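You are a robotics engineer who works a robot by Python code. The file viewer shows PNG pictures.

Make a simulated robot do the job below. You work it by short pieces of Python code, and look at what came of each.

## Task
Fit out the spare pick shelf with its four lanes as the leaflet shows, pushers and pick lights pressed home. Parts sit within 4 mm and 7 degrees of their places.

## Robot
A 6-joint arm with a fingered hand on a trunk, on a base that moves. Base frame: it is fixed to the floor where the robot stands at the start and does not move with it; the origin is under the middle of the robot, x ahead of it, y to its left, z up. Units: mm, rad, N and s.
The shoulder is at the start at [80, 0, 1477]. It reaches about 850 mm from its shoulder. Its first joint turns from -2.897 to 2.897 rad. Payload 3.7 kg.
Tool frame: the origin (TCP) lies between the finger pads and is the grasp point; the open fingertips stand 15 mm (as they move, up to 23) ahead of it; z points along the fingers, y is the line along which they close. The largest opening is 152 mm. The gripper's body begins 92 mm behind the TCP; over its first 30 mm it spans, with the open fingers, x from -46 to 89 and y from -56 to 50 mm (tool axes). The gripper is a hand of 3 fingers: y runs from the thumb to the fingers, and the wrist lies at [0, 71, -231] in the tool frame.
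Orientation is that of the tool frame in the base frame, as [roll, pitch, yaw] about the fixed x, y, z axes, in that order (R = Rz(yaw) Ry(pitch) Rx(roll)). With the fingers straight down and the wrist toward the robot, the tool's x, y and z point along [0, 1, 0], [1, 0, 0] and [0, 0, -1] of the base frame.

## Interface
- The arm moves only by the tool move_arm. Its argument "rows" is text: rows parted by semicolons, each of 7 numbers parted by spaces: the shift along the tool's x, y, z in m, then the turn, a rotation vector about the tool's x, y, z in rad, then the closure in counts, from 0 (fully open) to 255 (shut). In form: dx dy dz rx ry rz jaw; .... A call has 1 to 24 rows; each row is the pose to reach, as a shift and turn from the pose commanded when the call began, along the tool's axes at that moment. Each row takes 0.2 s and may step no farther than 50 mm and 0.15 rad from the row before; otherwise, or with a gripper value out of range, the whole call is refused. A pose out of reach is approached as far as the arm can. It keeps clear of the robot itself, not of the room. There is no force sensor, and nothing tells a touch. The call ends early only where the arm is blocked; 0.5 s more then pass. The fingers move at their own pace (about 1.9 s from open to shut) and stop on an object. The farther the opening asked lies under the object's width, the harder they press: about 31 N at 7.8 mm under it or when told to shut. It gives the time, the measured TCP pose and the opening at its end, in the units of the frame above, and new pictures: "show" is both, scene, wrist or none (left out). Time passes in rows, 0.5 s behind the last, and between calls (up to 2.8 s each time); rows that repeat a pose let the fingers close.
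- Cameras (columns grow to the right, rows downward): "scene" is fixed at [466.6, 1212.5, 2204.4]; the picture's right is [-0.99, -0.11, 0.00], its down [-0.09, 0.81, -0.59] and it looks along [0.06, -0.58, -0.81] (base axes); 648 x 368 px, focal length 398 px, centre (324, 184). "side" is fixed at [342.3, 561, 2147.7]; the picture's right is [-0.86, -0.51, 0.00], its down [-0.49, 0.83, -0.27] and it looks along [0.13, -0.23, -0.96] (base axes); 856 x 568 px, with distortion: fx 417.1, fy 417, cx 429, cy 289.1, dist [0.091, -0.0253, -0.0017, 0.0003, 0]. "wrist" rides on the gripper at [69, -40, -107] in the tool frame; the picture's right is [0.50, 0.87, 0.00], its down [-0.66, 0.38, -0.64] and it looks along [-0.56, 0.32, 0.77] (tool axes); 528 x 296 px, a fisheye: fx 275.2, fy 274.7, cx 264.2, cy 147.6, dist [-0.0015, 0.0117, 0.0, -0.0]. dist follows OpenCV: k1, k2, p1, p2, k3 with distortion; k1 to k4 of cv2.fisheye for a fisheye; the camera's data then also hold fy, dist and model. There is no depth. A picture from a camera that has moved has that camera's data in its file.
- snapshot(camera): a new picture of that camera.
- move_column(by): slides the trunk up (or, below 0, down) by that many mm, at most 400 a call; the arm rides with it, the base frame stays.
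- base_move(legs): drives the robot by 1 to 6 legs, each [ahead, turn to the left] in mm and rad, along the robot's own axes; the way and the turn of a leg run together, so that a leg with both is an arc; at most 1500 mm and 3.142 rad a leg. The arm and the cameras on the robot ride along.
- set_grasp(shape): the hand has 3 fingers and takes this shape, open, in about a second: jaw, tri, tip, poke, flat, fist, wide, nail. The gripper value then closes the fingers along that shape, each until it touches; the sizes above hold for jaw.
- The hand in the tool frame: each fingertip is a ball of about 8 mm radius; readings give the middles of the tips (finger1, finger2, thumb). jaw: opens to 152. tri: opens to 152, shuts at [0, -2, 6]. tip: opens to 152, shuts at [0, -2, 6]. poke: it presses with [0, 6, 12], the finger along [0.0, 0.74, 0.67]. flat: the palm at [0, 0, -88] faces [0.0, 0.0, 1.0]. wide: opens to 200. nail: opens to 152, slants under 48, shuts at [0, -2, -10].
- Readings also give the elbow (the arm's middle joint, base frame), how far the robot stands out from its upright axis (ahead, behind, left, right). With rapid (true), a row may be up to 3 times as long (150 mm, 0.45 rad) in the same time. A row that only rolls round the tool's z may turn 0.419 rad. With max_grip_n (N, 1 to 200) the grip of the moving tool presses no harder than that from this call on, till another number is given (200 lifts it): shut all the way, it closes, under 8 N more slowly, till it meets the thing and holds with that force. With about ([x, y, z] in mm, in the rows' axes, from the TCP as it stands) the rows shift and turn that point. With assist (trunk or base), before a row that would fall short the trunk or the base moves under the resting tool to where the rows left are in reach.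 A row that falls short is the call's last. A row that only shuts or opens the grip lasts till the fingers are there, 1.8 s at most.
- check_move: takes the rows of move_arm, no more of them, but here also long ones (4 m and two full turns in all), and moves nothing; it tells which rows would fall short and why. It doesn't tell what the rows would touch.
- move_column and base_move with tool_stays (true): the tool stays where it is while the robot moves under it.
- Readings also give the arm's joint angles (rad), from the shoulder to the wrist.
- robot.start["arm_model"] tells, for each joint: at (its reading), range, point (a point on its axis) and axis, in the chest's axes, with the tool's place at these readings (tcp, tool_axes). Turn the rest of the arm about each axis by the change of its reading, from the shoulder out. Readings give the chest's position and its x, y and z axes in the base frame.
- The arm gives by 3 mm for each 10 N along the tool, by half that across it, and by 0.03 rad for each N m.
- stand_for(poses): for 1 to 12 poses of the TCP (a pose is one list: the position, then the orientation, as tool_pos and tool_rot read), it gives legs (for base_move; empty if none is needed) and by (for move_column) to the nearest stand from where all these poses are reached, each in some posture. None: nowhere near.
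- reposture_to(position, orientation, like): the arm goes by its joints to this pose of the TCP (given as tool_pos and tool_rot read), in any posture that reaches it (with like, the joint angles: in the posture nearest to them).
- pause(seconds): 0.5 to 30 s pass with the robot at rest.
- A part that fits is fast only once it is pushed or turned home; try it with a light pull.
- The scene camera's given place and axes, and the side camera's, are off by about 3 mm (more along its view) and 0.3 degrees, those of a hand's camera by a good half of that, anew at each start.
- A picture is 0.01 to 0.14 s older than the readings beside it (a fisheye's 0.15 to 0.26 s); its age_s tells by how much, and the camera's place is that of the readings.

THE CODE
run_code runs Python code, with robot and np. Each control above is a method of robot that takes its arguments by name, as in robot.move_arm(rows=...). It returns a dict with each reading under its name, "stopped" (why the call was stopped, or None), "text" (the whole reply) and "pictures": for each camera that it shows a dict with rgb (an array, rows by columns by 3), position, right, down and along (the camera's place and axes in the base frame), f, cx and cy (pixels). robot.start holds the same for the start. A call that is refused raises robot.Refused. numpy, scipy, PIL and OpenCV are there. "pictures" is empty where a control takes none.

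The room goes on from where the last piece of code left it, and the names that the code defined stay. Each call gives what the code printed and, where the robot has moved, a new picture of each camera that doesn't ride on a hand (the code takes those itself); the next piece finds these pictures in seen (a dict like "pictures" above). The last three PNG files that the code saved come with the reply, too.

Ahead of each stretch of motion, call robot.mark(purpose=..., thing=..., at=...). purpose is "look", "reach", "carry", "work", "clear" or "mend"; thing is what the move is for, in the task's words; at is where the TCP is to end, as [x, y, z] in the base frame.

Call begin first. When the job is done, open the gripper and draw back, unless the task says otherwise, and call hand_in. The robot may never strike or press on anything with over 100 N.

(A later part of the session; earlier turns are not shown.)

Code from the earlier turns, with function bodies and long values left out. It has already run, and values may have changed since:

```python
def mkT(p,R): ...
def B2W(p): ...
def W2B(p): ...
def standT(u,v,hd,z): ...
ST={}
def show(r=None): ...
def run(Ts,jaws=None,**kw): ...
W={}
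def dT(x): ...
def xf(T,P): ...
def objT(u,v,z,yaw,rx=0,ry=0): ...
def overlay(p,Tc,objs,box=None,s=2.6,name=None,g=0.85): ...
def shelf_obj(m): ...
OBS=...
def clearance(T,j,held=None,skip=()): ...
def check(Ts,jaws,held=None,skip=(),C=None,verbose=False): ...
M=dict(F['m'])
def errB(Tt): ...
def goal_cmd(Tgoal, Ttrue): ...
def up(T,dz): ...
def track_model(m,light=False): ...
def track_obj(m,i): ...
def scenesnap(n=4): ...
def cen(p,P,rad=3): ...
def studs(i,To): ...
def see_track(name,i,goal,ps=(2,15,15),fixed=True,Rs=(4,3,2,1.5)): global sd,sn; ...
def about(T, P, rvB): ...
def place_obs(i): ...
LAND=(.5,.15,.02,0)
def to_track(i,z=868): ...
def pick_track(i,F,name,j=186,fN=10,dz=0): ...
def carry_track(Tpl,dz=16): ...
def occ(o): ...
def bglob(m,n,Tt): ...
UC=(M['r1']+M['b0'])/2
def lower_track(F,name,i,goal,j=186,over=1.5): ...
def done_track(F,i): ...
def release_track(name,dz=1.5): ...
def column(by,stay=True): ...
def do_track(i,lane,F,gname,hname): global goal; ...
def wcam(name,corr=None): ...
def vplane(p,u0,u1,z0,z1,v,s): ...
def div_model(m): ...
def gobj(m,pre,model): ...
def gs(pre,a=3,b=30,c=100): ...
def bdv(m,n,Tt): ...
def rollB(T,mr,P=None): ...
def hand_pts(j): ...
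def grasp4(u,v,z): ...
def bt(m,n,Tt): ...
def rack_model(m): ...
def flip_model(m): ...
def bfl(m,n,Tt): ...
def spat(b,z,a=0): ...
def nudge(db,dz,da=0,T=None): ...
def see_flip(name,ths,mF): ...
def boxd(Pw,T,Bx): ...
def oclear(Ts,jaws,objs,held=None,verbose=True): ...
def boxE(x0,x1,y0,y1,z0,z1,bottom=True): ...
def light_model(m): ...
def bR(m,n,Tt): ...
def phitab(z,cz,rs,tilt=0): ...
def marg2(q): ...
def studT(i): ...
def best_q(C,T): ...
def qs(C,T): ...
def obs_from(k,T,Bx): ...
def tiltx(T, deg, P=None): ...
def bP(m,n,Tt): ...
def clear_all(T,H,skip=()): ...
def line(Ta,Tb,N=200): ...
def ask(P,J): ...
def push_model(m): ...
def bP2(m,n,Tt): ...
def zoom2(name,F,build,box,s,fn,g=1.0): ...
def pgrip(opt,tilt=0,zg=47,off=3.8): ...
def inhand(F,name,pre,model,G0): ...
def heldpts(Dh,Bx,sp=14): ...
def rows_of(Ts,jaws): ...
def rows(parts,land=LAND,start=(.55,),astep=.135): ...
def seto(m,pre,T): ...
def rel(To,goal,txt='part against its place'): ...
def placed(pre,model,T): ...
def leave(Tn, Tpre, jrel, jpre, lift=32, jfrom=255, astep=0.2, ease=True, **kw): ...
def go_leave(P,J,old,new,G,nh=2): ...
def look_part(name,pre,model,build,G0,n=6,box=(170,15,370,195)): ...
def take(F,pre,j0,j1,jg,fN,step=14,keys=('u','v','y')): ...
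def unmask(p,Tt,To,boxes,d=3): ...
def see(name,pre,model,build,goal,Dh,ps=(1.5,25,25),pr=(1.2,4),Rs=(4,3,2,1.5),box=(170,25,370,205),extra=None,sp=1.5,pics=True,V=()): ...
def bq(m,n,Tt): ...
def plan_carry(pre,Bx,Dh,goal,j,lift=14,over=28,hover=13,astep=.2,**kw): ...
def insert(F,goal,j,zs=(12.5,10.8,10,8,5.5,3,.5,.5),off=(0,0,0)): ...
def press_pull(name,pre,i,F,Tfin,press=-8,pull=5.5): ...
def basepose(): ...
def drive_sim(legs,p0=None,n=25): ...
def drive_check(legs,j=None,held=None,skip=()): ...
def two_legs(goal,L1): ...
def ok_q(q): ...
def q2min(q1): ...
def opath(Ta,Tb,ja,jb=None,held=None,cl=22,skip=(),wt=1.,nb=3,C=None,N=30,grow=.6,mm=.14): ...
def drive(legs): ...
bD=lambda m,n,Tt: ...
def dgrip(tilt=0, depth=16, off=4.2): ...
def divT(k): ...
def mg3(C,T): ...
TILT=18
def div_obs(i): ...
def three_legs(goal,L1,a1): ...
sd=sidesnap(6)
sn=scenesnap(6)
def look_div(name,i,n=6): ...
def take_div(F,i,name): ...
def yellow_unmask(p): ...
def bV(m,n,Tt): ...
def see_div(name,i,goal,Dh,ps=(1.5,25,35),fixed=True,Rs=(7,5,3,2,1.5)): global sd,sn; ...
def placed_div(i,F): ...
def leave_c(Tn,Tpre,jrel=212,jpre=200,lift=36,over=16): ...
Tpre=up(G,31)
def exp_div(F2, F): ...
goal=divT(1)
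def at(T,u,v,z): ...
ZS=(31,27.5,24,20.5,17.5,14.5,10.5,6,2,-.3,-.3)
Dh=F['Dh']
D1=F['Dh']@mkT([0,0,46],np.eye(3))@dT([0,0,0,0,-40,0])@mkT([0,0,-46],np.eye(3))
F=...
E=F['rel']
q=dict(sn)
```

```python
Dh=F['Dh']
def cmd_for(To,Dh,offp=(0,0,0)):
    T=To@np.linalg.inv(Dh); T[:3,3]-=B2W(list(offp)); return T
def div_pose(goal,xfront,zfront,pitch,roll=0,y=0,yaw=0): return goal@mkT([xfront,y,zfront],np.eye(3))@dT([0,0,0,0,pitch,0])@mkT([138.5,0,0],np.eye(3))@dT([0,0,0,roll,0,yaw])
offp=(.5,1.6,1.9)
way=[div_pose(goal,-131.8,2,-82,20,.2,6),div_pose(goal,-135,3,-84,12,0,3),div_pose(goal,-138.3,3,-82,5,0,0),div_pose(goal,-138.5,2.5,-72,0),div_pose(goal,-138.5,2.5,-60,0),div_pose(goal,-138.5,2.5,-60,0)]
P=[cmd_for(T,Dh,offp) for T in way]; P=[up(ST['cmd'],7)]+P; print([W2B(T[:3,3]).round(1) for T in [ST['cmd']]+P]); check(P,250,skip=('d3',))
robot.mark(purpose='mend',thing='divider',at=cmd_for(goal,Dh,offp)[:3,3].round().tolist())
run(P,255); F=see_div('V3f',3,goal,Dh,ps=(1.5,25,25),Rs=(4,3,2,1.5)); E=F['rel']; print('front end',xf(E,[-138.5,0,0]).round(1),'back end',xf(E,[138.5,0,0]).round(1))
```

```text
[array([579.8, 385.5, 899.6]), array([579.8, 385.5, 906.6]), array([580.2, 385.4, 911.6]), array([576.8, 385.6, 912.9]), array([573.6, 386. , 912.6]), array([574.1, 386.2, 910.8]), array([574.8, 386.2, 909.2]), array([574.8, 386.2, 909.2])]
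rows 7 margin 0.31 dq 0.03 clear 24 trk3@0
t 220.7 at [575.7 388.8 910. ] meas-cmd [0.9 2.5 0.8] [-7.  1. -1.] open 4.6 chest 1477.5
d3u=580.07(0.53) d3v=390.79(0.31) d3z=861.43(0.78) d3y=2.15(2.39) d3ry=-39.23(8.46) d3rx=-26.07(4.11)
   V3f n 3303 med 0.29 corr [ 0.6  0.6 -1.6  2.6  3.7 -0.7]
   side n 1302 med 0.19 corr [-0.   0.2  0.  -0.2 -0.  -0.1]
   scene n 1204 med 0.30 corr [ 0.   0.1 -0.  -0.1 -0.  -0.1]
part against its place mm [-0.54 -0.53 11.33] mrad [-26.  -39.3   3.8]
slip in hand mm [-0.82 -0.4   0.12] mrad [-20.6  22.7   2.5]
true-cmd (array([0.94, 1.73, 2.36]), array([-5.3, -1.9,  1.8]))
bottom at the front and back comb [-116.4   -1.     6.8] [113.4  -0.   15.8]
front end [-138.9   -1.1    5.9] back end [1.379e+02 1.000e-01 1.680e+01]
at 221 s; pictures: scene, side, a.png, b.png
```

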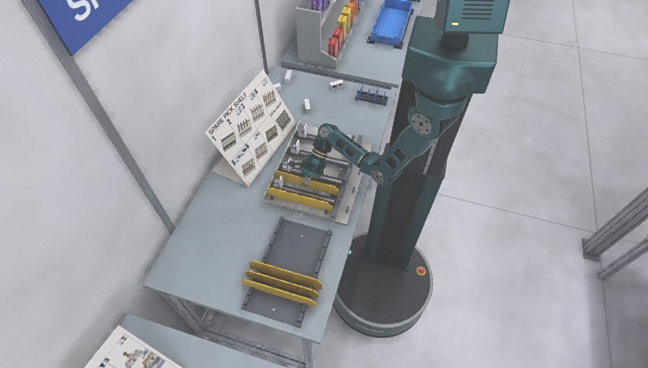

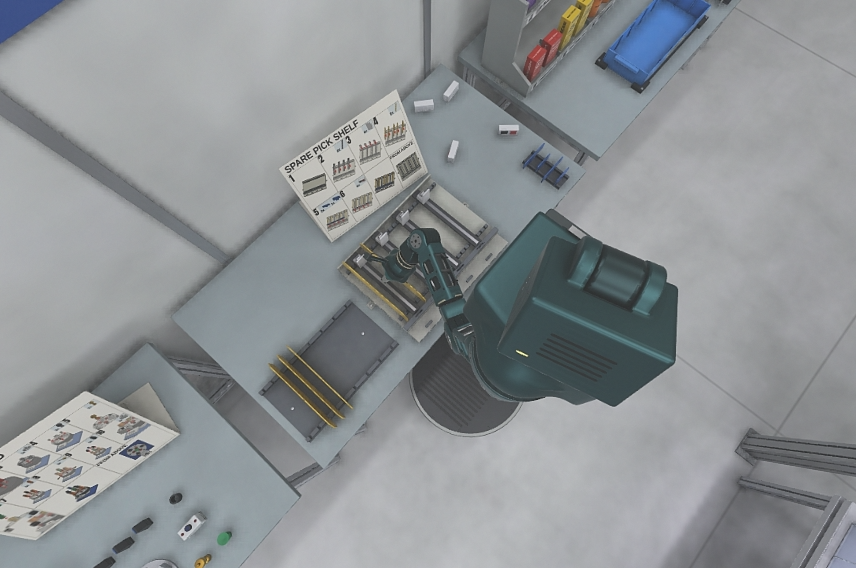

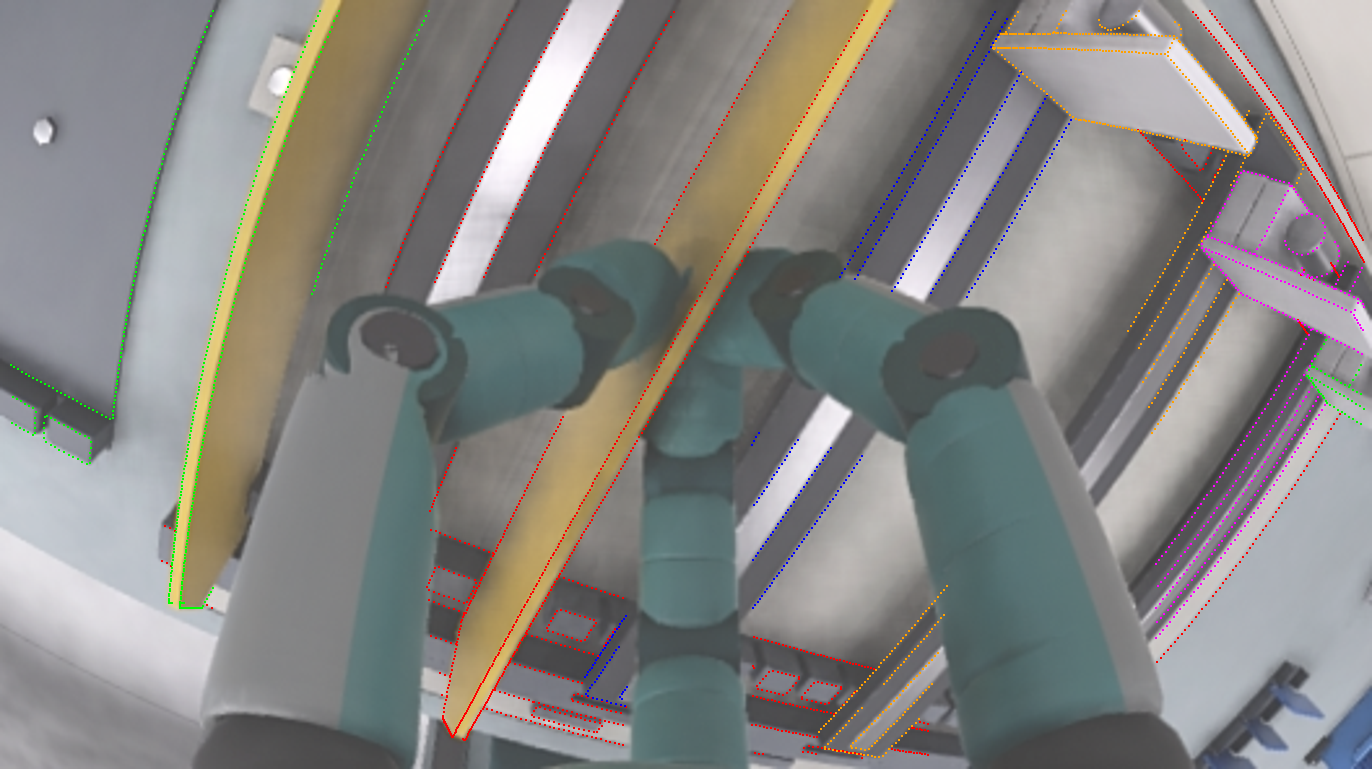

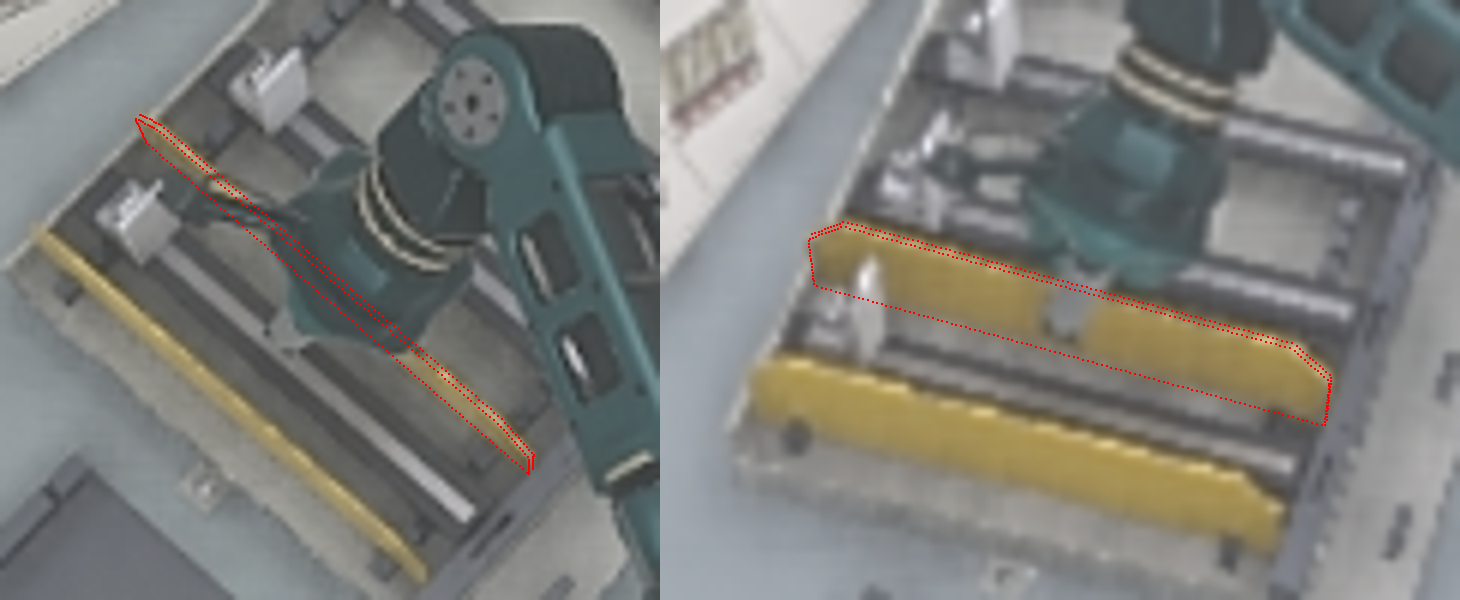

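```python
import inspect
print({k:round(v,2) for k,v in M.items()})
print(list(OBS.keys()))
show()
```

```text
{'u': np.float64(579.12), 'v': np.float64(271.33), 'z': np.float64(850.11), 'yaw': np.float64(-2.18), 'cu': np.float64(115.19), 'cw': np.float64(10.24), 'tw': np.float64(13.26), 'ch': np.float64(15.99), 'hw': np.float64(224.3), 'r0': np.float64(-155.32), 'r1': np.float64(-139.29), 'rh': np.float64(16.03), 'su': np.float64(-147.27), 'sw': np.float64(4.08), 'sl': np.float64(31.6), 'lu': np.float64(-188.92), 'lw': np.float64(6.89), 'll': np.float64(29.15), 'b0': np.float64(141.75), 'b1': np.float64(147.09), 'bh': np.float64(24.66), 'pf': np.float64(-203.9), 'lz': np.float64(-15.9), 'lt': np.float64(-9.04), 'tL': np.float64(276.95), 'tW': np.float64(31.04), 'tH': 8, 'ts0': np.float64(-134.86), 'ts1': np.float64(87.43), 'tsw': np.float64(9.93), 'tsh': np.float64(0.46), 'tu': np.float64(104.18), 'tuw': np.float64(6.98), 'tul': np.float64(11.03), 'tuh': np.float64(8.51), 'tz': np.float64(846.6), 'k0u': np.float64(581.14), 'k0v': np.float64(132.08), 'k0y': np.float64(-0.64), 'k1u': np.float64(581.21), 'k1v': np.float64(232.68), 'k1y': np.float64(-2.38), 'k2u': np.float64(581.84), 'k2v': np.float64(331.91), 'k2y': np.float64(-3.83), 'k3u': np.float64(583.32), 'k3v': np.float64(431.93), 'k3y': np.float64(-1.48), 'hx': np.float64(1.38), 'hy': np.float64(-8.8), 'hz': np.float64(0.24), 'hrx': np.float64(-48.13), 'hry': np.float64(-9.52), 'hrz': np.float64(2.48), 'k0z': 874.7, 'k0rx': 0, 'k0ry': 0, 'k1z': np.float64(874.72), 'k1rx': 0, 'k1ry': 0, 'k2z': np.float64(874.8), 'k2rx': 0, 'k2ry': 0, 'dL': np.float64(277.01), 'dT': 3.2, 'dH': np.float64(61.92), 'dC': np.float64(20.21), 'd0u': np.float64(529.78), 'd0v': np.float64(777.03), 'd0z': np.float64(824.18), 'd0y': np.float64(-2.81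), 'd0rx': np.float64(114.84), 'd0ry': 0, 'd1u': np.float64(529.7), 'd1v': np.float64(809.8), 'd1z': np.float64(824.38), 'd1y': np.float64(-2.66), 'd1rx': np.float64(7.28), 'd1ry': 0, 'd2u': np.float64(530.29), 'd2v': np.float64(843.62), 'd2z': np.float64(824.07), 'd2y': np.float64(-1.4), 'd2rx': np.float64(2.88), 'd2ry': 0, 'd3u': np.float64(529.05), 'd3v': np.float64(876.66), 'd3z': np.float64(823.94), 'd3y': np.float64(-1.95), 'd3rx': np.float64(-4.92), 'd3ry': 0, 'd4u': np.float64(580.9), 'd4v': np.float64(471.29), 'd4z': 850.8, 'd4y': np.float64(-2.98), 'd4rx': np.float64(1.4), 'd4ry': 0, 'Ru': np.float64(100.3), 'Rw': np.float64(12.03), 'Rh': np.float64(15.37), 'Rs': np.float64(4.64), 'Re': np.float64(-24.86), 'rku': np.float64(529.49), 'rkv': np.float64(566.44), 'rkz': np.float64(823.49), 'rky': np.float64(-1.76), 'fH': 12, 'fT': np.float64(2.95), 'fL': 276, 'fu': np.float64(529.53), 'fv': np.float64(710.39), 'fz': np.float64(855.39), 'fy': np.float64(276.65), 'frx': np.float64(676.62), 'fry': np.float64(-4.47), 'k3z': np.float64(874.51), 'k3rx': 0, 'k3ry': 0, 'pL': np.float64(26.99), 'pW': np.float64(28.0), 'pH': np.float64(20.57), 'px0': np.float64(-17.16), 'pT': np.float64(4.21), 'pD': np.float64(31.45), 'pz0': np.float64(1.03), 'pZ': np.float64(61.41), 'pcx': np.float64(2.38), 'pcr': np.float64(7.21), 'pcw': np.float64(13.45), 'pcz': np.float64(28.6), 'lD': np.float64(22.01), 'lL': np.float64(70.39), 'lH': np.float64(30.6), 'pAu': 684, 'pAv': np.float64(131.15), 'pAz': np.float64(874.7), 'pAy': np.float64(-0.41), 'pBu': np.float64(685.88), 'pBv': np.float64(330.47), 'pBz': np.float64(874.8), 'pBy': np.float64(-2.64), 'pCu': np.float64(684.98), 'pCv': np.float64(431.0), 'pCz': np.float64(874.51), 'pCy': np.float64(-3.12), 'pD_u': 684.4, 'pD_v': np.float64(230.96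), 'pD_z': np.float64(874.72), 'pD_y': np.float64(-2.73), 'Lau': np.float64(643.15), 'Lav': np.float64(-284.12), 'Laz': 820.8, 'Lay': np.float64(-866.69), 'Lbu': np.float64(736.52), 'Lbv': np.float64(-88.84), 'Lbz': 820.8, 'Lby': np.float64(3606.12), 'Lcu': np.float64(901.91), 'Lcv': np.float64(-269.49), 'Lcz': 820.8, 'Lcy': np.float64(144.95), 'Ldu': np.float64(938.1), 'Ldv': np.float64(-159.44), 'Ldz': 820.8, 'Ldy': np.float64(2438.48), 'pBrx': np.float64(0.0), 'pBry': np.float64(0.0), 'pCrx': np.float64(0.0), 'pCry': np.float64(0.0), 'pD_rx': np.float64(0.0), 'pD_ry': np.float64(0.0), 'pArx': np.float64(0.0), 'pAry': np.float64(0.0), 'pdx': np.float64(-1.76)}
['bench', 'deck', 'front', 'backcomb', 'back', 'ledge', 'tracks', 'trk0', 'stud0', 'trk1', 'stud1', 'trk2', 'stud2', 'bar1', 'bar2', 'trk3', 'stud3', 'La', 'Lb', 'Lc', 'Ld', 'stops', 'pB', 'pC', 'pD_', 'pA', 'd0', 'd1', 'd2', 'd4']
t 220.7 stopped None tcpB [575.7 388.8 910. ] rot [-3.134, -0.299, -0.197] open 4.6 q [2.053, 0.202, 0.0, 1.424, 0.757, -1.702, 1.073]
  tips [[5.1, 2.8, 4.7], [-5.6, 3.3, 3.6], [-0.2, -11.1, 6.0]] base [180.7 400.3] 90.7 chest z 1477.5
at 221 s; pictures: none, as the robot has not moved
```

```python
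goal=divT(1); rel(F['To'],goal); print(errB(F['Tn']))
E=np.linalg.inv(goal)@F['To']
for x in(-138.5,-116,114,138.5): print(x,xf(E,[x,0,0]).round(1))
Tfin=goal_cmd(goal@dT([-0.1,0,0,0,0,0])@np.linalg.inv(F['Dh']),F['Tn']); print(W2B(Tfin[:3,3]),W2B(ST['cmd'][:3,3]),qs(ST['C'],Tfin))
print(LAND)
```

```text
part against its place mm [-0.54 -0.53 11.33] mrad [-26.  -39.3   3.8]
(array([0.94, 1.73, 2.36]), array([-5.3, -1.9,  1.8]))
-138.5 [-138.9   -1.1    5.9]
-116 [-116.4   -1.     6.8]
114 [113.4  -0.   15.8]
138.5 [1.379e+02 1.000e-01 1.680e+01]
[577.15931319 385.45734565 897.95521925] [574.76449206 386.22166124 909.23971939] m0.31 q4 1.32 q6 -1.69 q7 1.06
(0.5, 0.15, 0.02, 0)
at 221 s; pictures: none, as the robot has not moved
```

```python
Tl=[goal_cmd(div_pose(goal,x,z,p,r,y,yw)@np.linalg.inv(F['Dh']),F['Tn']) for x,z,p,r,y,yw in[(-138.8,5.6,-28,-17,-.4,3),(-138.7,4.6,-13,-7,-.2,1.5),(-138.5,3,0,0,0,0),(-138.4,.8,0,0,0,0),(-138.4,-.3,0,0,0,0),(-138.4,-.3,0,0,0,0)]]
robot.mark(purpose='carry',thing='divider',at=Tl[-1][:3,3].round().tolist())
run(Tl,255); Tfin=Tl[-1]
Dh=F['Dh']; F=see_div('V3g',3,goal,Dh)
```

```text
t 222.0 at [579.1 387.7 903. ] meas-cmd [1.8 2.2 5.3] [-5. -9.  5.] open 4.6 chest 1478.8
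d3u=581.55(0.71) d3v=390.87(0.33) d3z=851.98(0.78) d3y=0.26(2.45) d3ry=5.96(9.20) d3rx=1.27(4.52)
   V3g n 3236 med 0.32 corr [-0.3  0.9  0.6  0.8 -1.4 -1.6]
   side n 1302 med 0.19 corr [ 0.   0.2  0.  -0.2  0.  -0.1]
   scene n 1178 med 0.31 corr [ 0.   0.1 -0.  -0.1 -0.  -0.1]
part against its place mm [ 0.94 -0.46  1.87] mrad [1.3 6.  2.4]
slip in hand mm [ 0.28 -0.03 -0.05] mrad [ 0.7 11.5 -2.5]
true-cmd (array([1.24, 1.26, 4.56]), array([-4.7, -7.5,  6.9]))
bottom at the front and back comb [-115.1   -0.7    2.6] [114.9  -0.2   1.2]
at 222 s; pictures: scene, side, a.png, b.png
```

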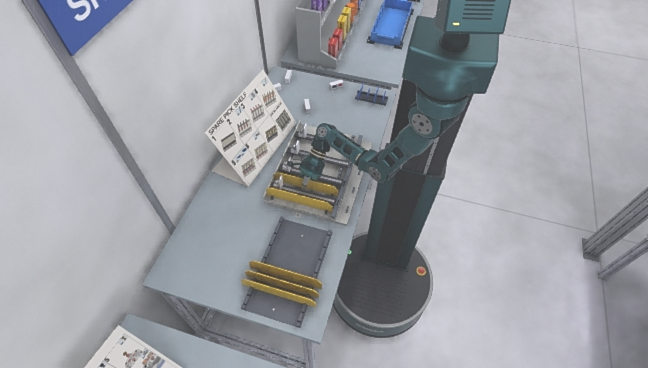

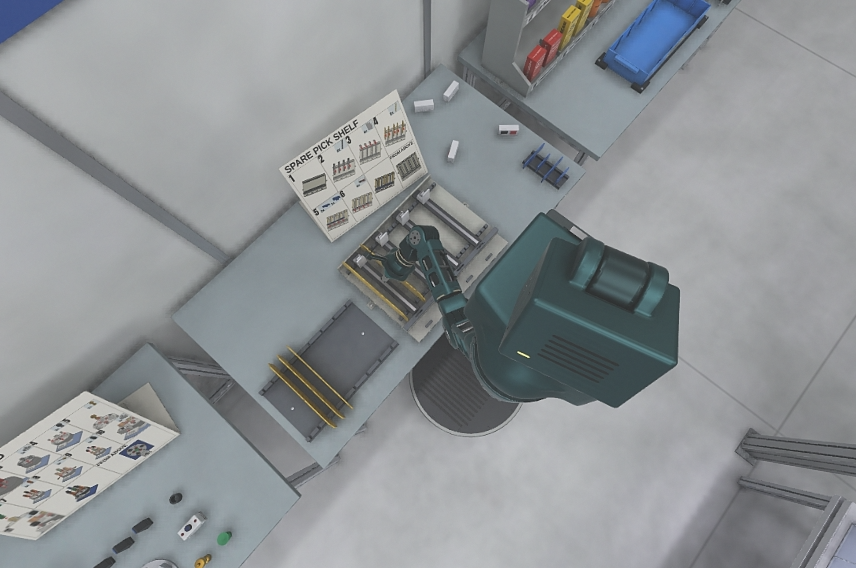

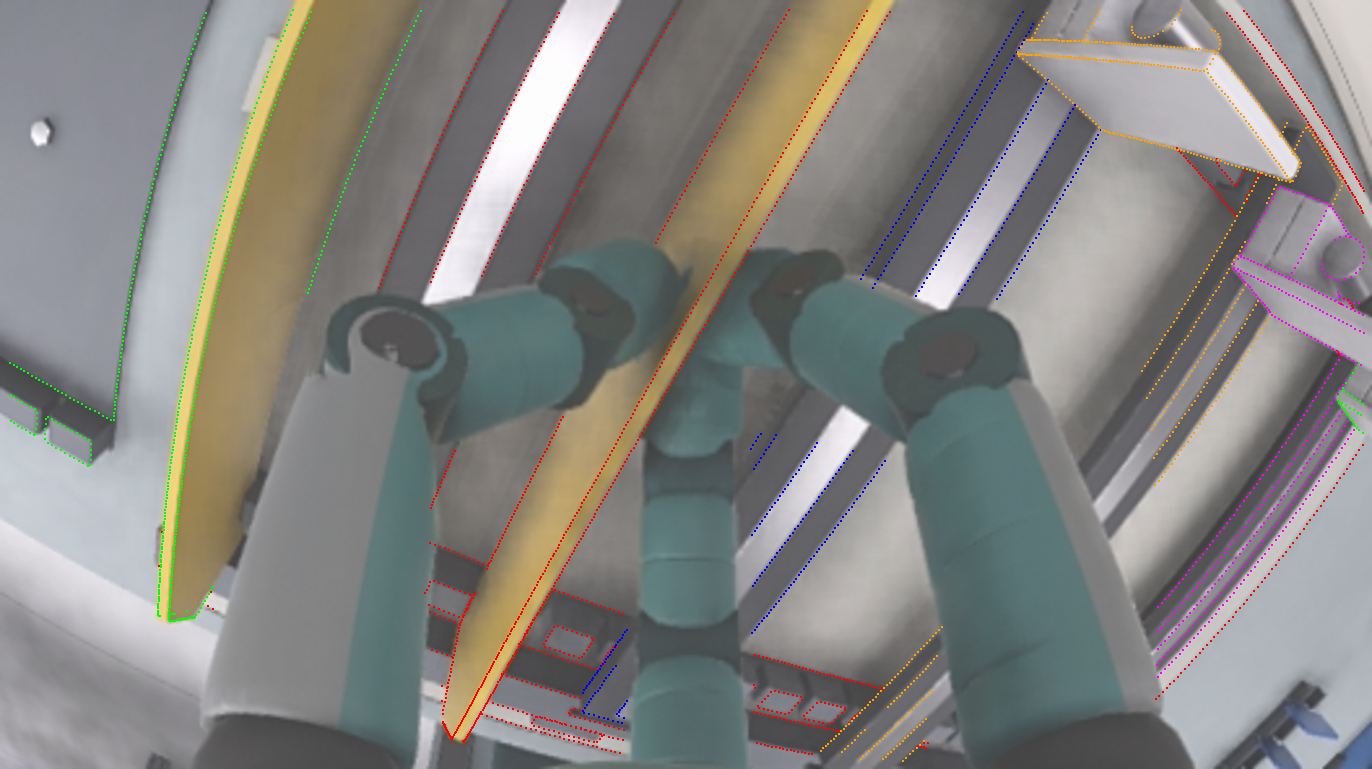

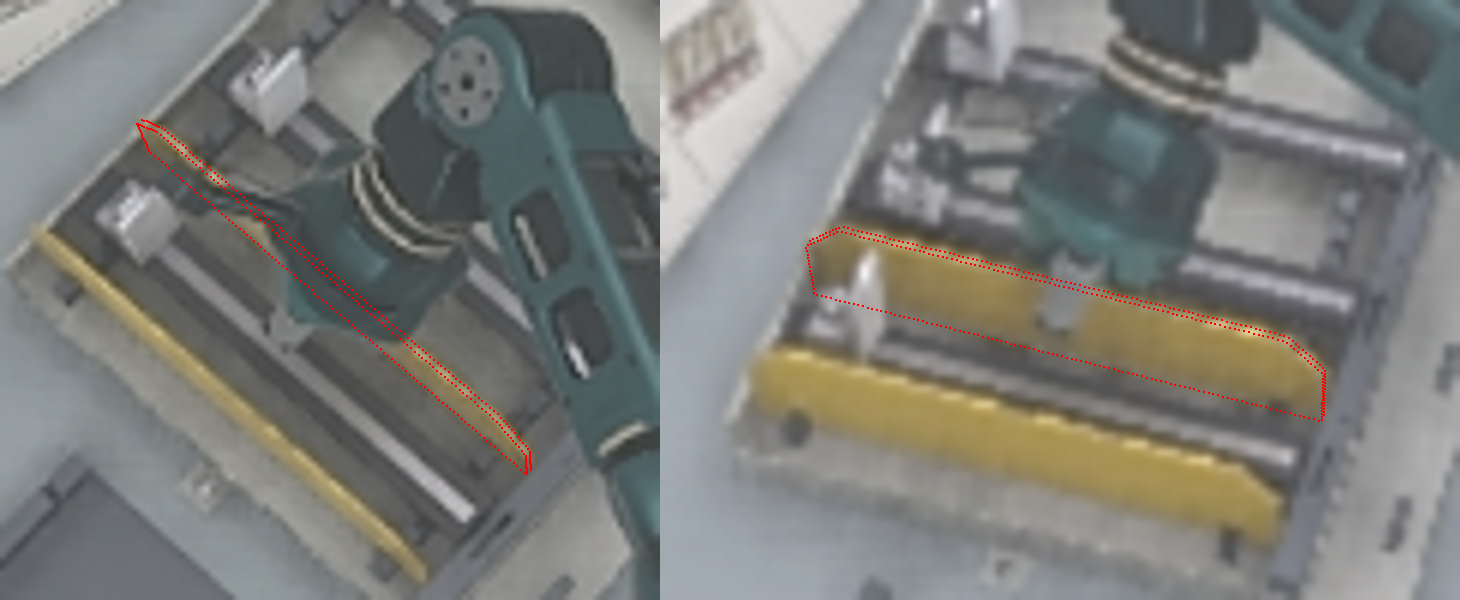

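```python
placed_div(3,F)
G3=objT(529.05,876.66,823.94,-1.95,-4.9,0)@dgrip(TILT); rel(Tpre,G3,'old stand-off against old grip'); print(W2B(Tpre[:3,3]),W2B(G3[:3,3]))
G=gobj(M,'d2',div_model)[0]@dgrip(TILT); print(W2B(G[:3,3]),qs(ST['C'],G))
print(OBS)
```

```text
old stand-off against old grip mm [ 10.8    1.92 -29.03] mrad [9.2 0.  2.6]
[528.4888298  870.94764927 906.54149625] [527.18820492 872.71662468 875.5828727 ]
[528.4267256  839.27539141 875.67659551] m0.95 q4 1.08 q6 -0.75 q7 2.05
{'bench': [(342, -330, 790), (1010, 940, 821)], 'deck': [(423, 47, 831), (726, 497, 851)], 'front': [(423, 47, 831), (469, 497, 867.5)], 'backcomb': [(688, 55, 831), (700, 488, 867)], 'back': [(720, 47, 831), (726, 497, 876)], 'ledge': [(375, 47, 831), (423, 497, 843)], 'tracks': [(423, 541, 820), (636, 774, 823.6)], 'trk0': [(440, np.float64(116.07830386718877), 850), (720, np.float64(148.07830386718877), 875.5)], 'stud0': [(680, np.float64(126.07830386718877), 850), (690, np.float64(138.07830386718877), 884)], 'trk1': [(440, np.float64(216.67968649864358), 850), (720, np.float64(248.67968649864358), 875.5)], 'stud1': [(680, np.float64(226.67968649864358), 850), (690, np.float64(238.67968649864358), 884)], 'trk2': [(440, np.float64(315.90537923946414), 850), (720, np.float64(347.90537923946414), 875.5)], 'stud2': [(680, np.float64(325.90537923946414), 850), (690, np.float64(337.90537923946414), 884)], 'bar1': [(423, 541, 820), (435.5, 774, 839)], 'bar2': [(623.7, 541, 820), (636, 774, 839)], 'trk3': [(440, np.float64(415.92552633899834), 850), (720, np.float64(447.92552633899834), 875.5)], 'stud3': [(680, np.float64(425.92552633899834), 850), (690, np.float64(437.92552633899834), 884)], 'La': [array([ 609.20399317, -315.28675761,  820.8       ]), array([ 677.10157779, -252.94414839,  851.39814564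])], 'Lb': [array([ 710.90953771, -125.23338413,  820.8       ]), array([762.12291297, -52.44430921, 851.39814564])], 'Lc': [array([ 885.93801429, -305.90432746,  820.8       ]), array([ 917.88709642, -233.07703776,  851.39814564])], 'Ld': [array([ 906.95013092, -193.40684312,  820.8       ]), array([ 969.25336202, -125.48054267,  851.39814564])], 'stops': [(370, -310, 820), (545, -185, 875)], 'pB': [array([668.67817067, 315.20099648, 874.79644596]), array([698.82483339, 345.81132815, 936.5355522 ])], 'pC': [array([667.77304306, 415.31759741, 874.51324224]), array([698.51946351, 446.78348883, 935.91925461])], 'pD_': [array([668.17562305, 215.27103033, 874.72299512]), array([698.91030567, 246.73529267, 936.1290075 ])], 'pA': [array([667.81234195, 115.42667162, 874.7       ]), array([698.4783305 , 146.88131468, 936.10601238])], 'd0': [array([391.25742254, 768.01729112, 823.99875337]), array([668.29044747, 779.01325462, 885.87416192])], 'd1': [array([391.19055415, 807.43200465, 824.37041093]), array([668.21064998, 811.76687447, 886.30863291])], 'd2': [array([391.77877848, 841.67718453, 824.06137594]), array([668.79490695, 845.41559325, 885.98689852])], 'd4': [array([442.38782171, 469.21451545, 850.79775265]), array([719.40805058, 473.29917776, 912.71875969])], 'd3': [array([443.04209717, 389.15798473, 850.79796837]), array([720.05466486, 392.50242351, 912.71855513])]}
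at 222 s; pictures: none, as the robot has not moved
```

```python
Tpre=mkT(G[:3,3]+B2W([0,-1.5,29]),G[:3,:3])
P,J=leave_c(up(Tfin,2.3),Tpre); check(P,J,verbose=True); ask(P,J)
```

```text
0 [577.4 385.5 900. ] 255 [ 2.06  0.25  1.31  0.77 -1.69  1.06] m 0.32 -7 d3
1 [577.4 385.5 900. ] 212 [ 2.06  0.25  1.31  0.77 -1.69  1.06] m 0.32 5 d3
2 [577.4 385.5 913.1] 212 [ 2.06  0.25  1.37  0.77 -1.73  1.1 ] m 0.28 5 d3
3 [576.6 392.4 935. ] 212 [ 2.05  0.23  1.47  0.78 -1.78  1.17] m 0.22 5 d3
4 [571.8 436.7 934.2] 212 [ 1.94  0.16  1.57  0.78 -1.72  1.26] m 0.29 11 d4
5 [567.  480.8 932.7] 209 [ 1.82  0.1   1.64  0.77 -1.64  1.35] m 0.37 0 d4
6 [562.3 525.  931.2] 206 [ 1.69  0.06  1.68  0.75 -1.55  1.44] m 0.46 32 d4
7 [557.4 569.5 929.7] 203 [ 1.54  0.04  1.7   0.71 -1.45  1.54] m 0.56 70 d4
8 [552.7 613.7 928.2] 200 [ 1.4   0.04  1.7   0.67 -1.35  1.64] m 0.65 84 tracks
9 [547.9 657.8 926.8] 200 [ 1.26  0.06  1.67  0.61 -1.26  1.75] m 0.75 82 tracks
10 [543.1 701.9 925.3] 200 [ 1.12  0.09  1.62  0.55 -1.17  1.86] m 0.83 45 d0
11 [538.3 746.1 923.8] 200 [ 1.    0.15  1.55  0.48 -1.09  1.96] m 0.91 24 d0
12 [533.5 790.6 922.3] 200 [ 0.89  0.21  1.45  0.42 -1.02  2.06] m 0.95 16 d0
13 [528.8 834.6 919.7] 200 [ 0.79  0.3   1.31  0.36 -0.93  2.14] m 0.86 15 d1
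14 [528.4 837.8 908.5] 200 [ 0.78  0.31  1.25  0.37 -0.89  2.13] m 0.88 8 d1
15 [528.4 837.8 905.1] 200 [ 0.78  0.31  1.24  0.37 -0.87  2.12] m 0.88 7 d1
16 [528.4 837.8 904.7] 200 [ 0.78  0.31  1.24  0.37 -0.87  2.12] m 0.88 6 d1
17 [528.4 837.8 904.7] 200 [ 0.78  0.31  1.24  0.37 -0.87  2.12] m 0.88 6 d1
rows 18 margin 0.22 dq 0.14 clear -7 d3@0
every row is in reach
fingertips at the last pose, as now bent (base frame): [[684.0, 720.0, 902.0], [673.0, 722.0, 900.0], [682.0, 734.0, 900.0]]
at 222 s; pictures: scene, side
```

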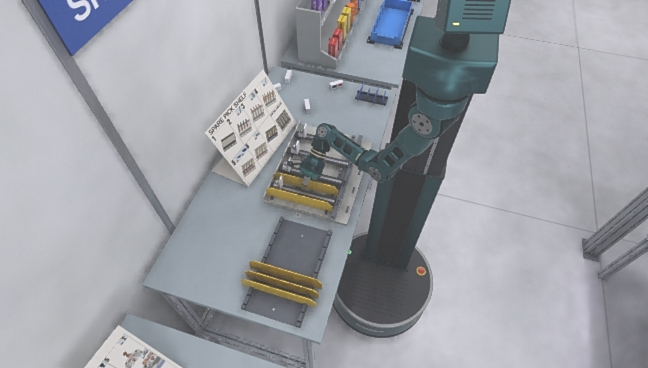

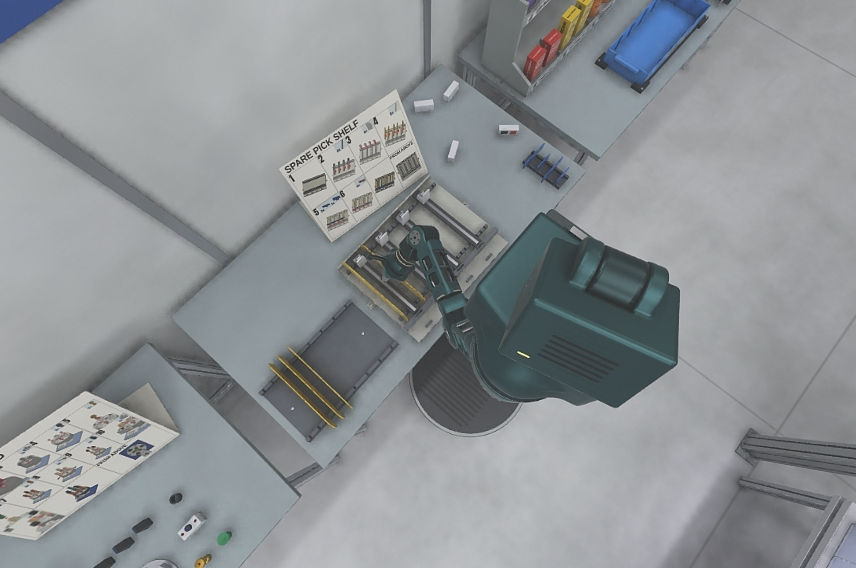

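```python
P,J=leave_c(up(Tfin,2.3),Tpre,lift=58,over=18); mm,cl=check(P[1:],J[1:],skip=('d3','d1'))
c=[clearance(T,j,None,('d1',)) for T,j in zip(P[1:],J[1:])]; print([(round(a),b) for a,b in c])
if cl>10:
    go_leave(P,J,'divider','divider',G,nh=2); F=look_div('V2a',2)
```

```text
rows 18 margin 0.17 dq 0.14 clear 9 d2@16
[(5, 'd3'), (5, 'd3'), (10, 'd3'), (25, 'd3'), (28, 'd4'), (18, 'd4'), (40, 'd4'), (80, 'd4'), (96, 'tracks'), (85, 'd0'), (48, 'd0'), (30, 'd0'), (19, 'd0'), (19, 'd2'), (11, 'd2'), (9, 'd2'), (9, 'd2'), (9, 'd2')]
at 222 s; pictures: none, as the robot has not moved
```

```python
go_leave(P,J,'divider','divider',G,nh=2); F=look_div('V2a',2)
```

```text
t 223.4 at [579.  386.1 900.9] meas-cmd [1.7 0.6 0.9] [-6. -6.  4.] open 25.9 chest 1479.1
t 227.1 at [528.1 841.5 906. ] meas-cmd [-0.3  3.8  1.3] [-3. -1. -1.] open 32.6 chest 1478.0
t 227.1 stopped None tcpB [528.1 841.5 906. ] rot [-3.142, -0.315, -0.193] open 32.6 q [0.777, 0.318, 0.0, 1.234, 0.361, -0.871, 2.129]
  tips [[22.0, 12.3, 6.4], [-21.2, 11.9, 6.1], [-0.4, -25.4, 5.7]] base [180.7 400.3] 90.7 chest z 1478.0
d2u=528.77(0.27) d2v=843.16(0.24) d2y=-1.86(1.35) d2rx=-2.49(3.59) d0rx=123.48(3.70) d1rx=6.19(3.14)
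   V2a n 1972 med 0.18 corr [ 0.2  0.9 -0.5  2.   4.4 -0.5]
true-cmd (array([0.02, 2.72, 1.64]), array([-1.8, -4.1, -0.5]))
hand against the grip mm [ 10.93  -1.33 -28.64] mrad [3.4 4.1 1.2]
at 227 s; pictures: scene, side, a.png
```

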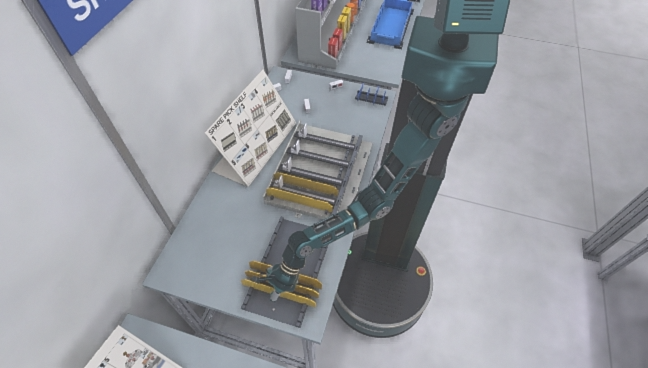

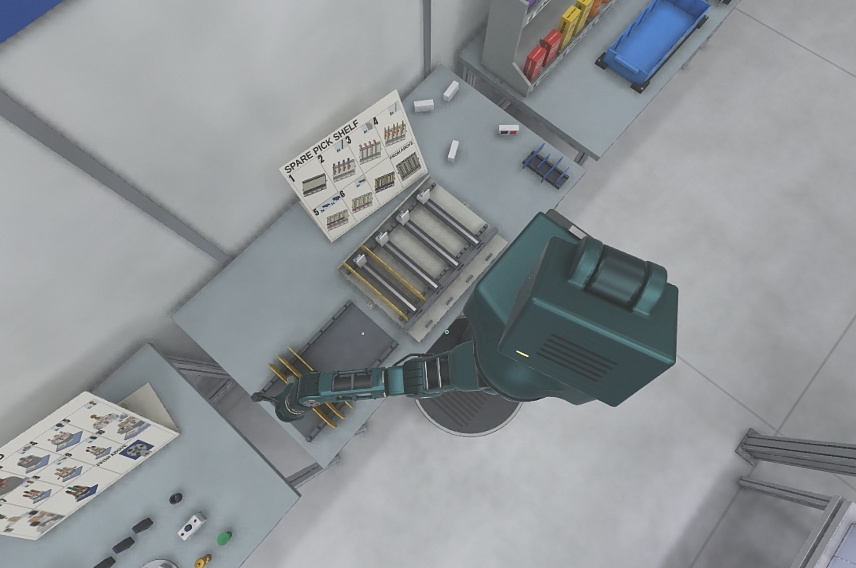

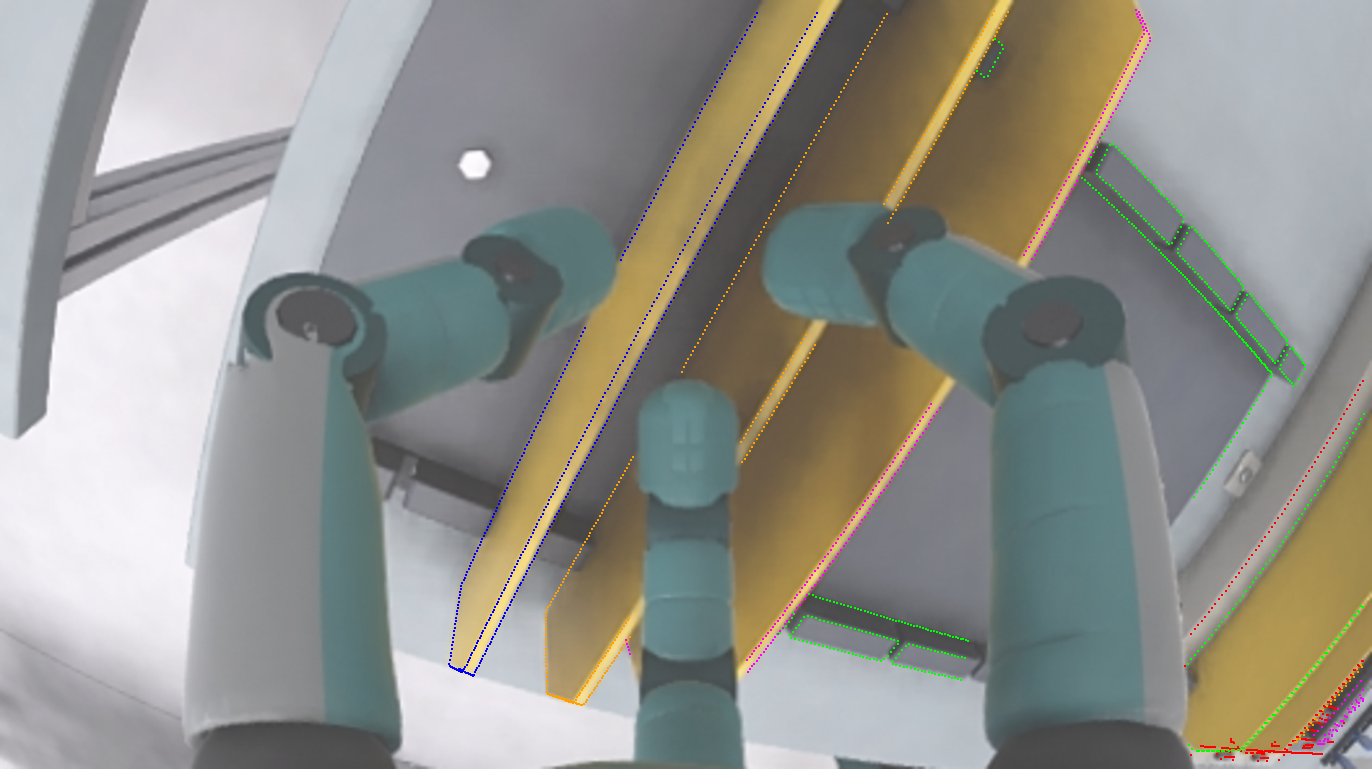

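```python
M['d0rx']=F['m']['d0rx']
F2=take_div(F,2,'V2b')
```

```text
m0.94 q4 1.10 q6 -0.76 q7 2.06
t 229.4 at [525.9 838.9 874. ] meas-cmd [-1.   2.5 -0.1] [ 2. -5. -2.] open 3.0 chest 1478.0
t 229.4 stopped None tcpB [525.9 838.9 874. ] rot [-3.14, -0.315, -0.194] open 3.0 q [0.778, 0.33, 0.0, 1.096, 0.407, -0.756, 2.065]
  tips [[6.6, 3.7, 5.8], [-6.6, 4.4, 4.5], [-0.1, -11.0, 6.0]] base [180.7 400.3] 90.7 chest z 1478.0
d2u=528.38(1.23) d2v=843.41(0.30) d2z=824.00(0.94) d2y=-1.44(2.26) d2ry=-1.40(7.41) d2rx=32.78(3.63)
   V2b n 1181 med 0.15 corr [ 0.4  0.  -1.5  1.   2.7 -0.5]
part against its place mm [-0.39  0.25 -0.06] mrad [35.3 -1.4  0.4]
slip in hand mm [-0.22  0.67 -0.28] mrad [32.   2.3 -0.1]
true-cmd (array([-0.34,  2.14,  1.83]), array([ 1.5, -7.8, -0. ]))
at 229 s; pictures: scene, side, a.png, b.png
```

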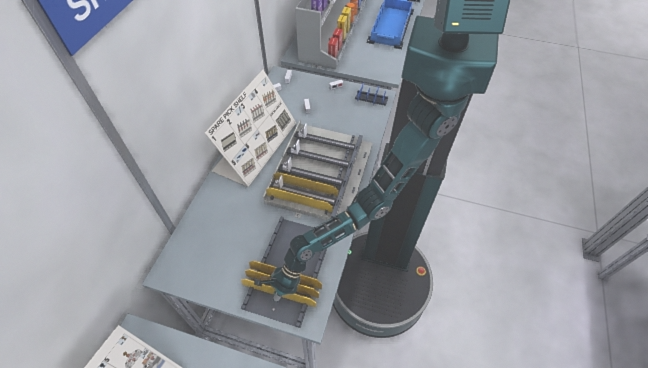

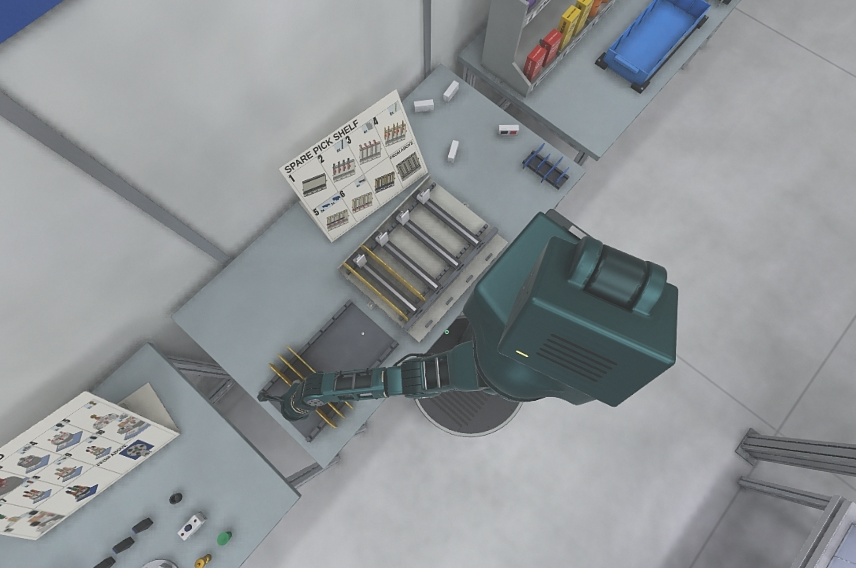

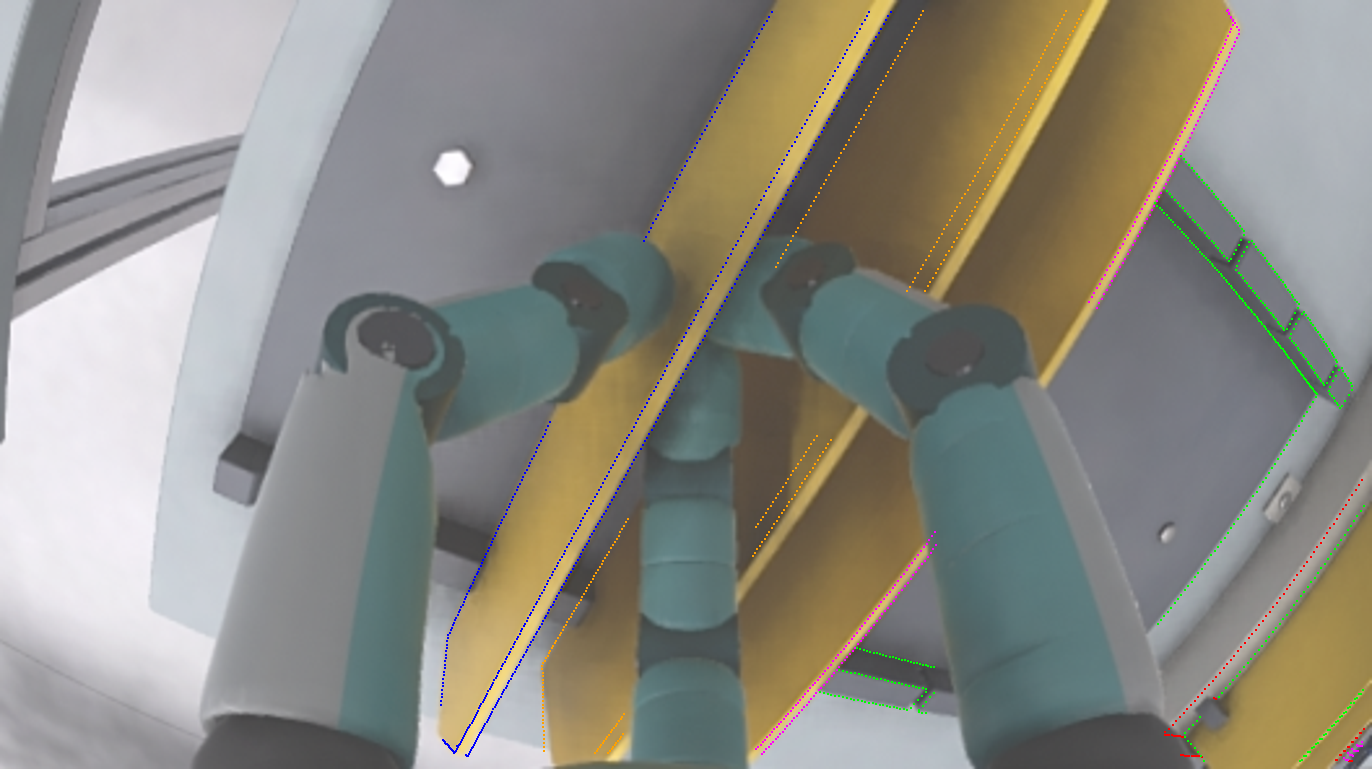

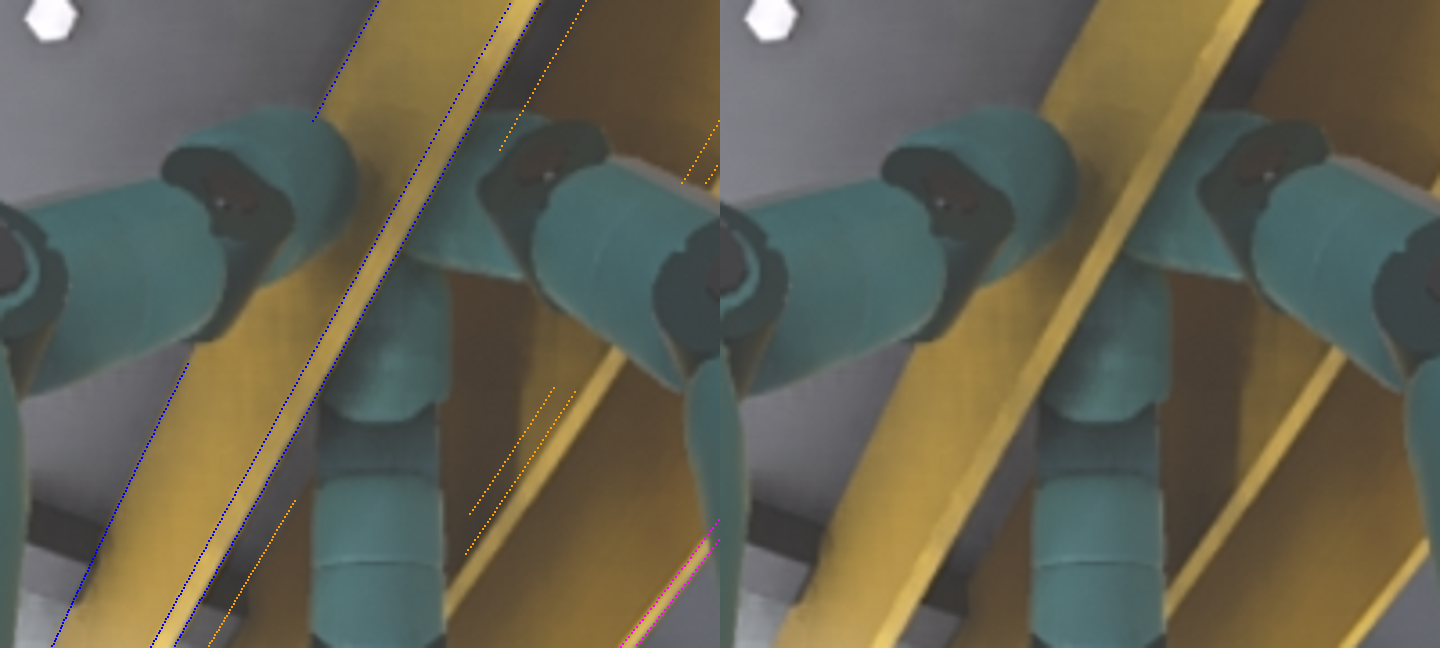

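```python
M['d1rx']=100.
Dh=exp_div(F2,F); goal=divT(2); Tpl=goal@np.linalg.inv(Dh)
G1=gobj(dict(M,d1rx=0),'d1',div_model)[0]@dgrip(TILT); G0_=gobj(dict(M,d0rx=0),'d0',div_model)[0]@dgrip(TILT)
bp=basepose()
for cz in(1478,1440):
  for L in(-60,-80,-100,-120,-140,-160,-200,-240):
    C=standT(bp[0]+L*np.cos(bp[2]),bp[1]+L*np.sin(bp[2]),np.degrees(bp[2]),cz)
    print(cz,L,'place',[round(mg3(C,up(Tpl,z)),2) for z in(0,30,60,100)],'pick d1',[round(mg3(C,up(G1,z)),2) for z in(0,30,80)],'pick d0',[round(mg3(C,up(G0_,z)),2) for z in(0,30,80)])
```

```text
1478 -60 place [np.float64(0.28), np.float64(0.2), np.float64(0.11), np.float64(0.01)] pick d1 [np.float64(0.67), np.float64(0.82), np.float64(0.76)] pick d0 [np.float64(0.78), np.float64(0.76), np.float64(0.75)]
1478 -80 place [np.float64(0.3), np.float64(0.21), np.float64(0.13), np.float64(0.03)] pick d1 [np.float64(0.56), np.float64(0.75), np.float64(0.73)] pick d0 [np.float64(0.73), np.float64(0.79), np.float64(0.77)]
1478 -100 place [np.float64(0.32), np.float64(0.23), np.float64(0.15), np.float64(0.05)] pick d1 [np.float64(0.42), np.float64(0.63), np.float64(0.71)] pick d0 [np.float64(0.63), np.float64(0.81), np.float64(0.75)]
1478 -120 place [np.float64(0.3), np.float64(0.26), np.float64(0.18), np.float64(0.07)] pick d1 [np.float64(0.19), np.float64(0.5), np.float64(0.69)] pick d0 [np.float64(0.51), np.float64(0.71), np.float64(0.72)]
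1478 -140 place [np.float64(0.28), np.float64(0.28), np.float64(0.2), np.float64(0.1)] pick d1 [-1, np.float64(0.31), np.float64(0.66)] pick d0 [np.float64(0.35), np.float64(0.59), np.float64(0.7)]
1478 -160 place [np.float64(0.34), np.float64(0.31), np.float64(0.23), np.float64(0.13)] pick d1 [-1, -1, np.float64(0.51)] pick d0 [np.float64(0.01), np.float64(0.44), np.float64(0.68)]
1478 -200 place [np.float64(0.46), np.float64(0.38), np.float64(0.3), np.float64(0.19)] pick d1 [-1, -1, -1] pick d0 [-1, -1, np.float64(0.45)]
1478 -240 place [np.float64(0.54), np.float64(0.45), np.float64(0.37), np.float64(0.26)] pick d1 [-1, -1, -1] pick d0 [-1, -1, -1]
1440 -60 place [np.float64(0.17), np.float64(0.09), np.float64(0.02), np.float64(-0.08)] pick d1 [np.float64(0.82), np.float64(0.77), np.float64(0.71)] pick d0 [np.float64(0.75), np.float64(0.75), np.float64(0.75)]
1440 -80 place [np.float64(0.19), np.float64(0.11), np.float64(0.04), np.float64(-0.06)] pick d1 [np.float64(0.79), np.float64(0.75), np.float64(0.69)] pick d0 [np.float64(0.79), np.float64(0.78), np.float64(0.73)]
1440 -100 place [np.float64(0.21), np.float64(0.13), np.float64(0.06), np.float64(-0.04)] pick d1 [np.float64(0.68), np.float64(0.72), np.float64(0.67)] pick d0 [np.float64(0.81), np.float64(0.76), np.float64(0.7)]
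1440 -120 place [np.float64(0.24), np.float64(0.16), np.float64(0.08), np.float64(-0.02)] pick d1 [np.float64(0.55), np.float64(0.71), np.float64(0.65)] pick d0 [np.float64(0.75), np.float64(0.74), np.float64(0.68)]
1440 -140 place [np.float64(0.26), np.float64(0.18), np.float64(0.11), np.float64(0.01)] pick d1 [np.float64(0.39), np.float64(0.6), np.float64(0.63)] pick d0 [np.float64(0.64), np.float64(0.72), np.float64(0.66)]
1440 -160 place [np.float64(0.29), np.float64(0.21), np.float64(0.13), np.float64(0.04)] pick d1 [np.float64(0.09), np.float64(0.43), np.float64(0.62)] pick d0 [np.float64(0.5), np.float64(0.68), np.float64(0.64)]
1440 -200 place [np.float64(0.36), np.float64(0.28), np.float64(0.2), np.float64(0.09)] pick d1 [-1, -1, np.float64(0.37)] pick d0 [-1, np.float64(0.36), np.float64(0.61)]
1440 -240 place [np.float64(0.43), np.float64(0.35), np.float64(0.27), np.float64(0.16)] pick d1 [-1, -1, -1] pick d0 [-1, -1, np.float64(0.27)]
at 229 s; pictures: none, as the robot has not moved
```

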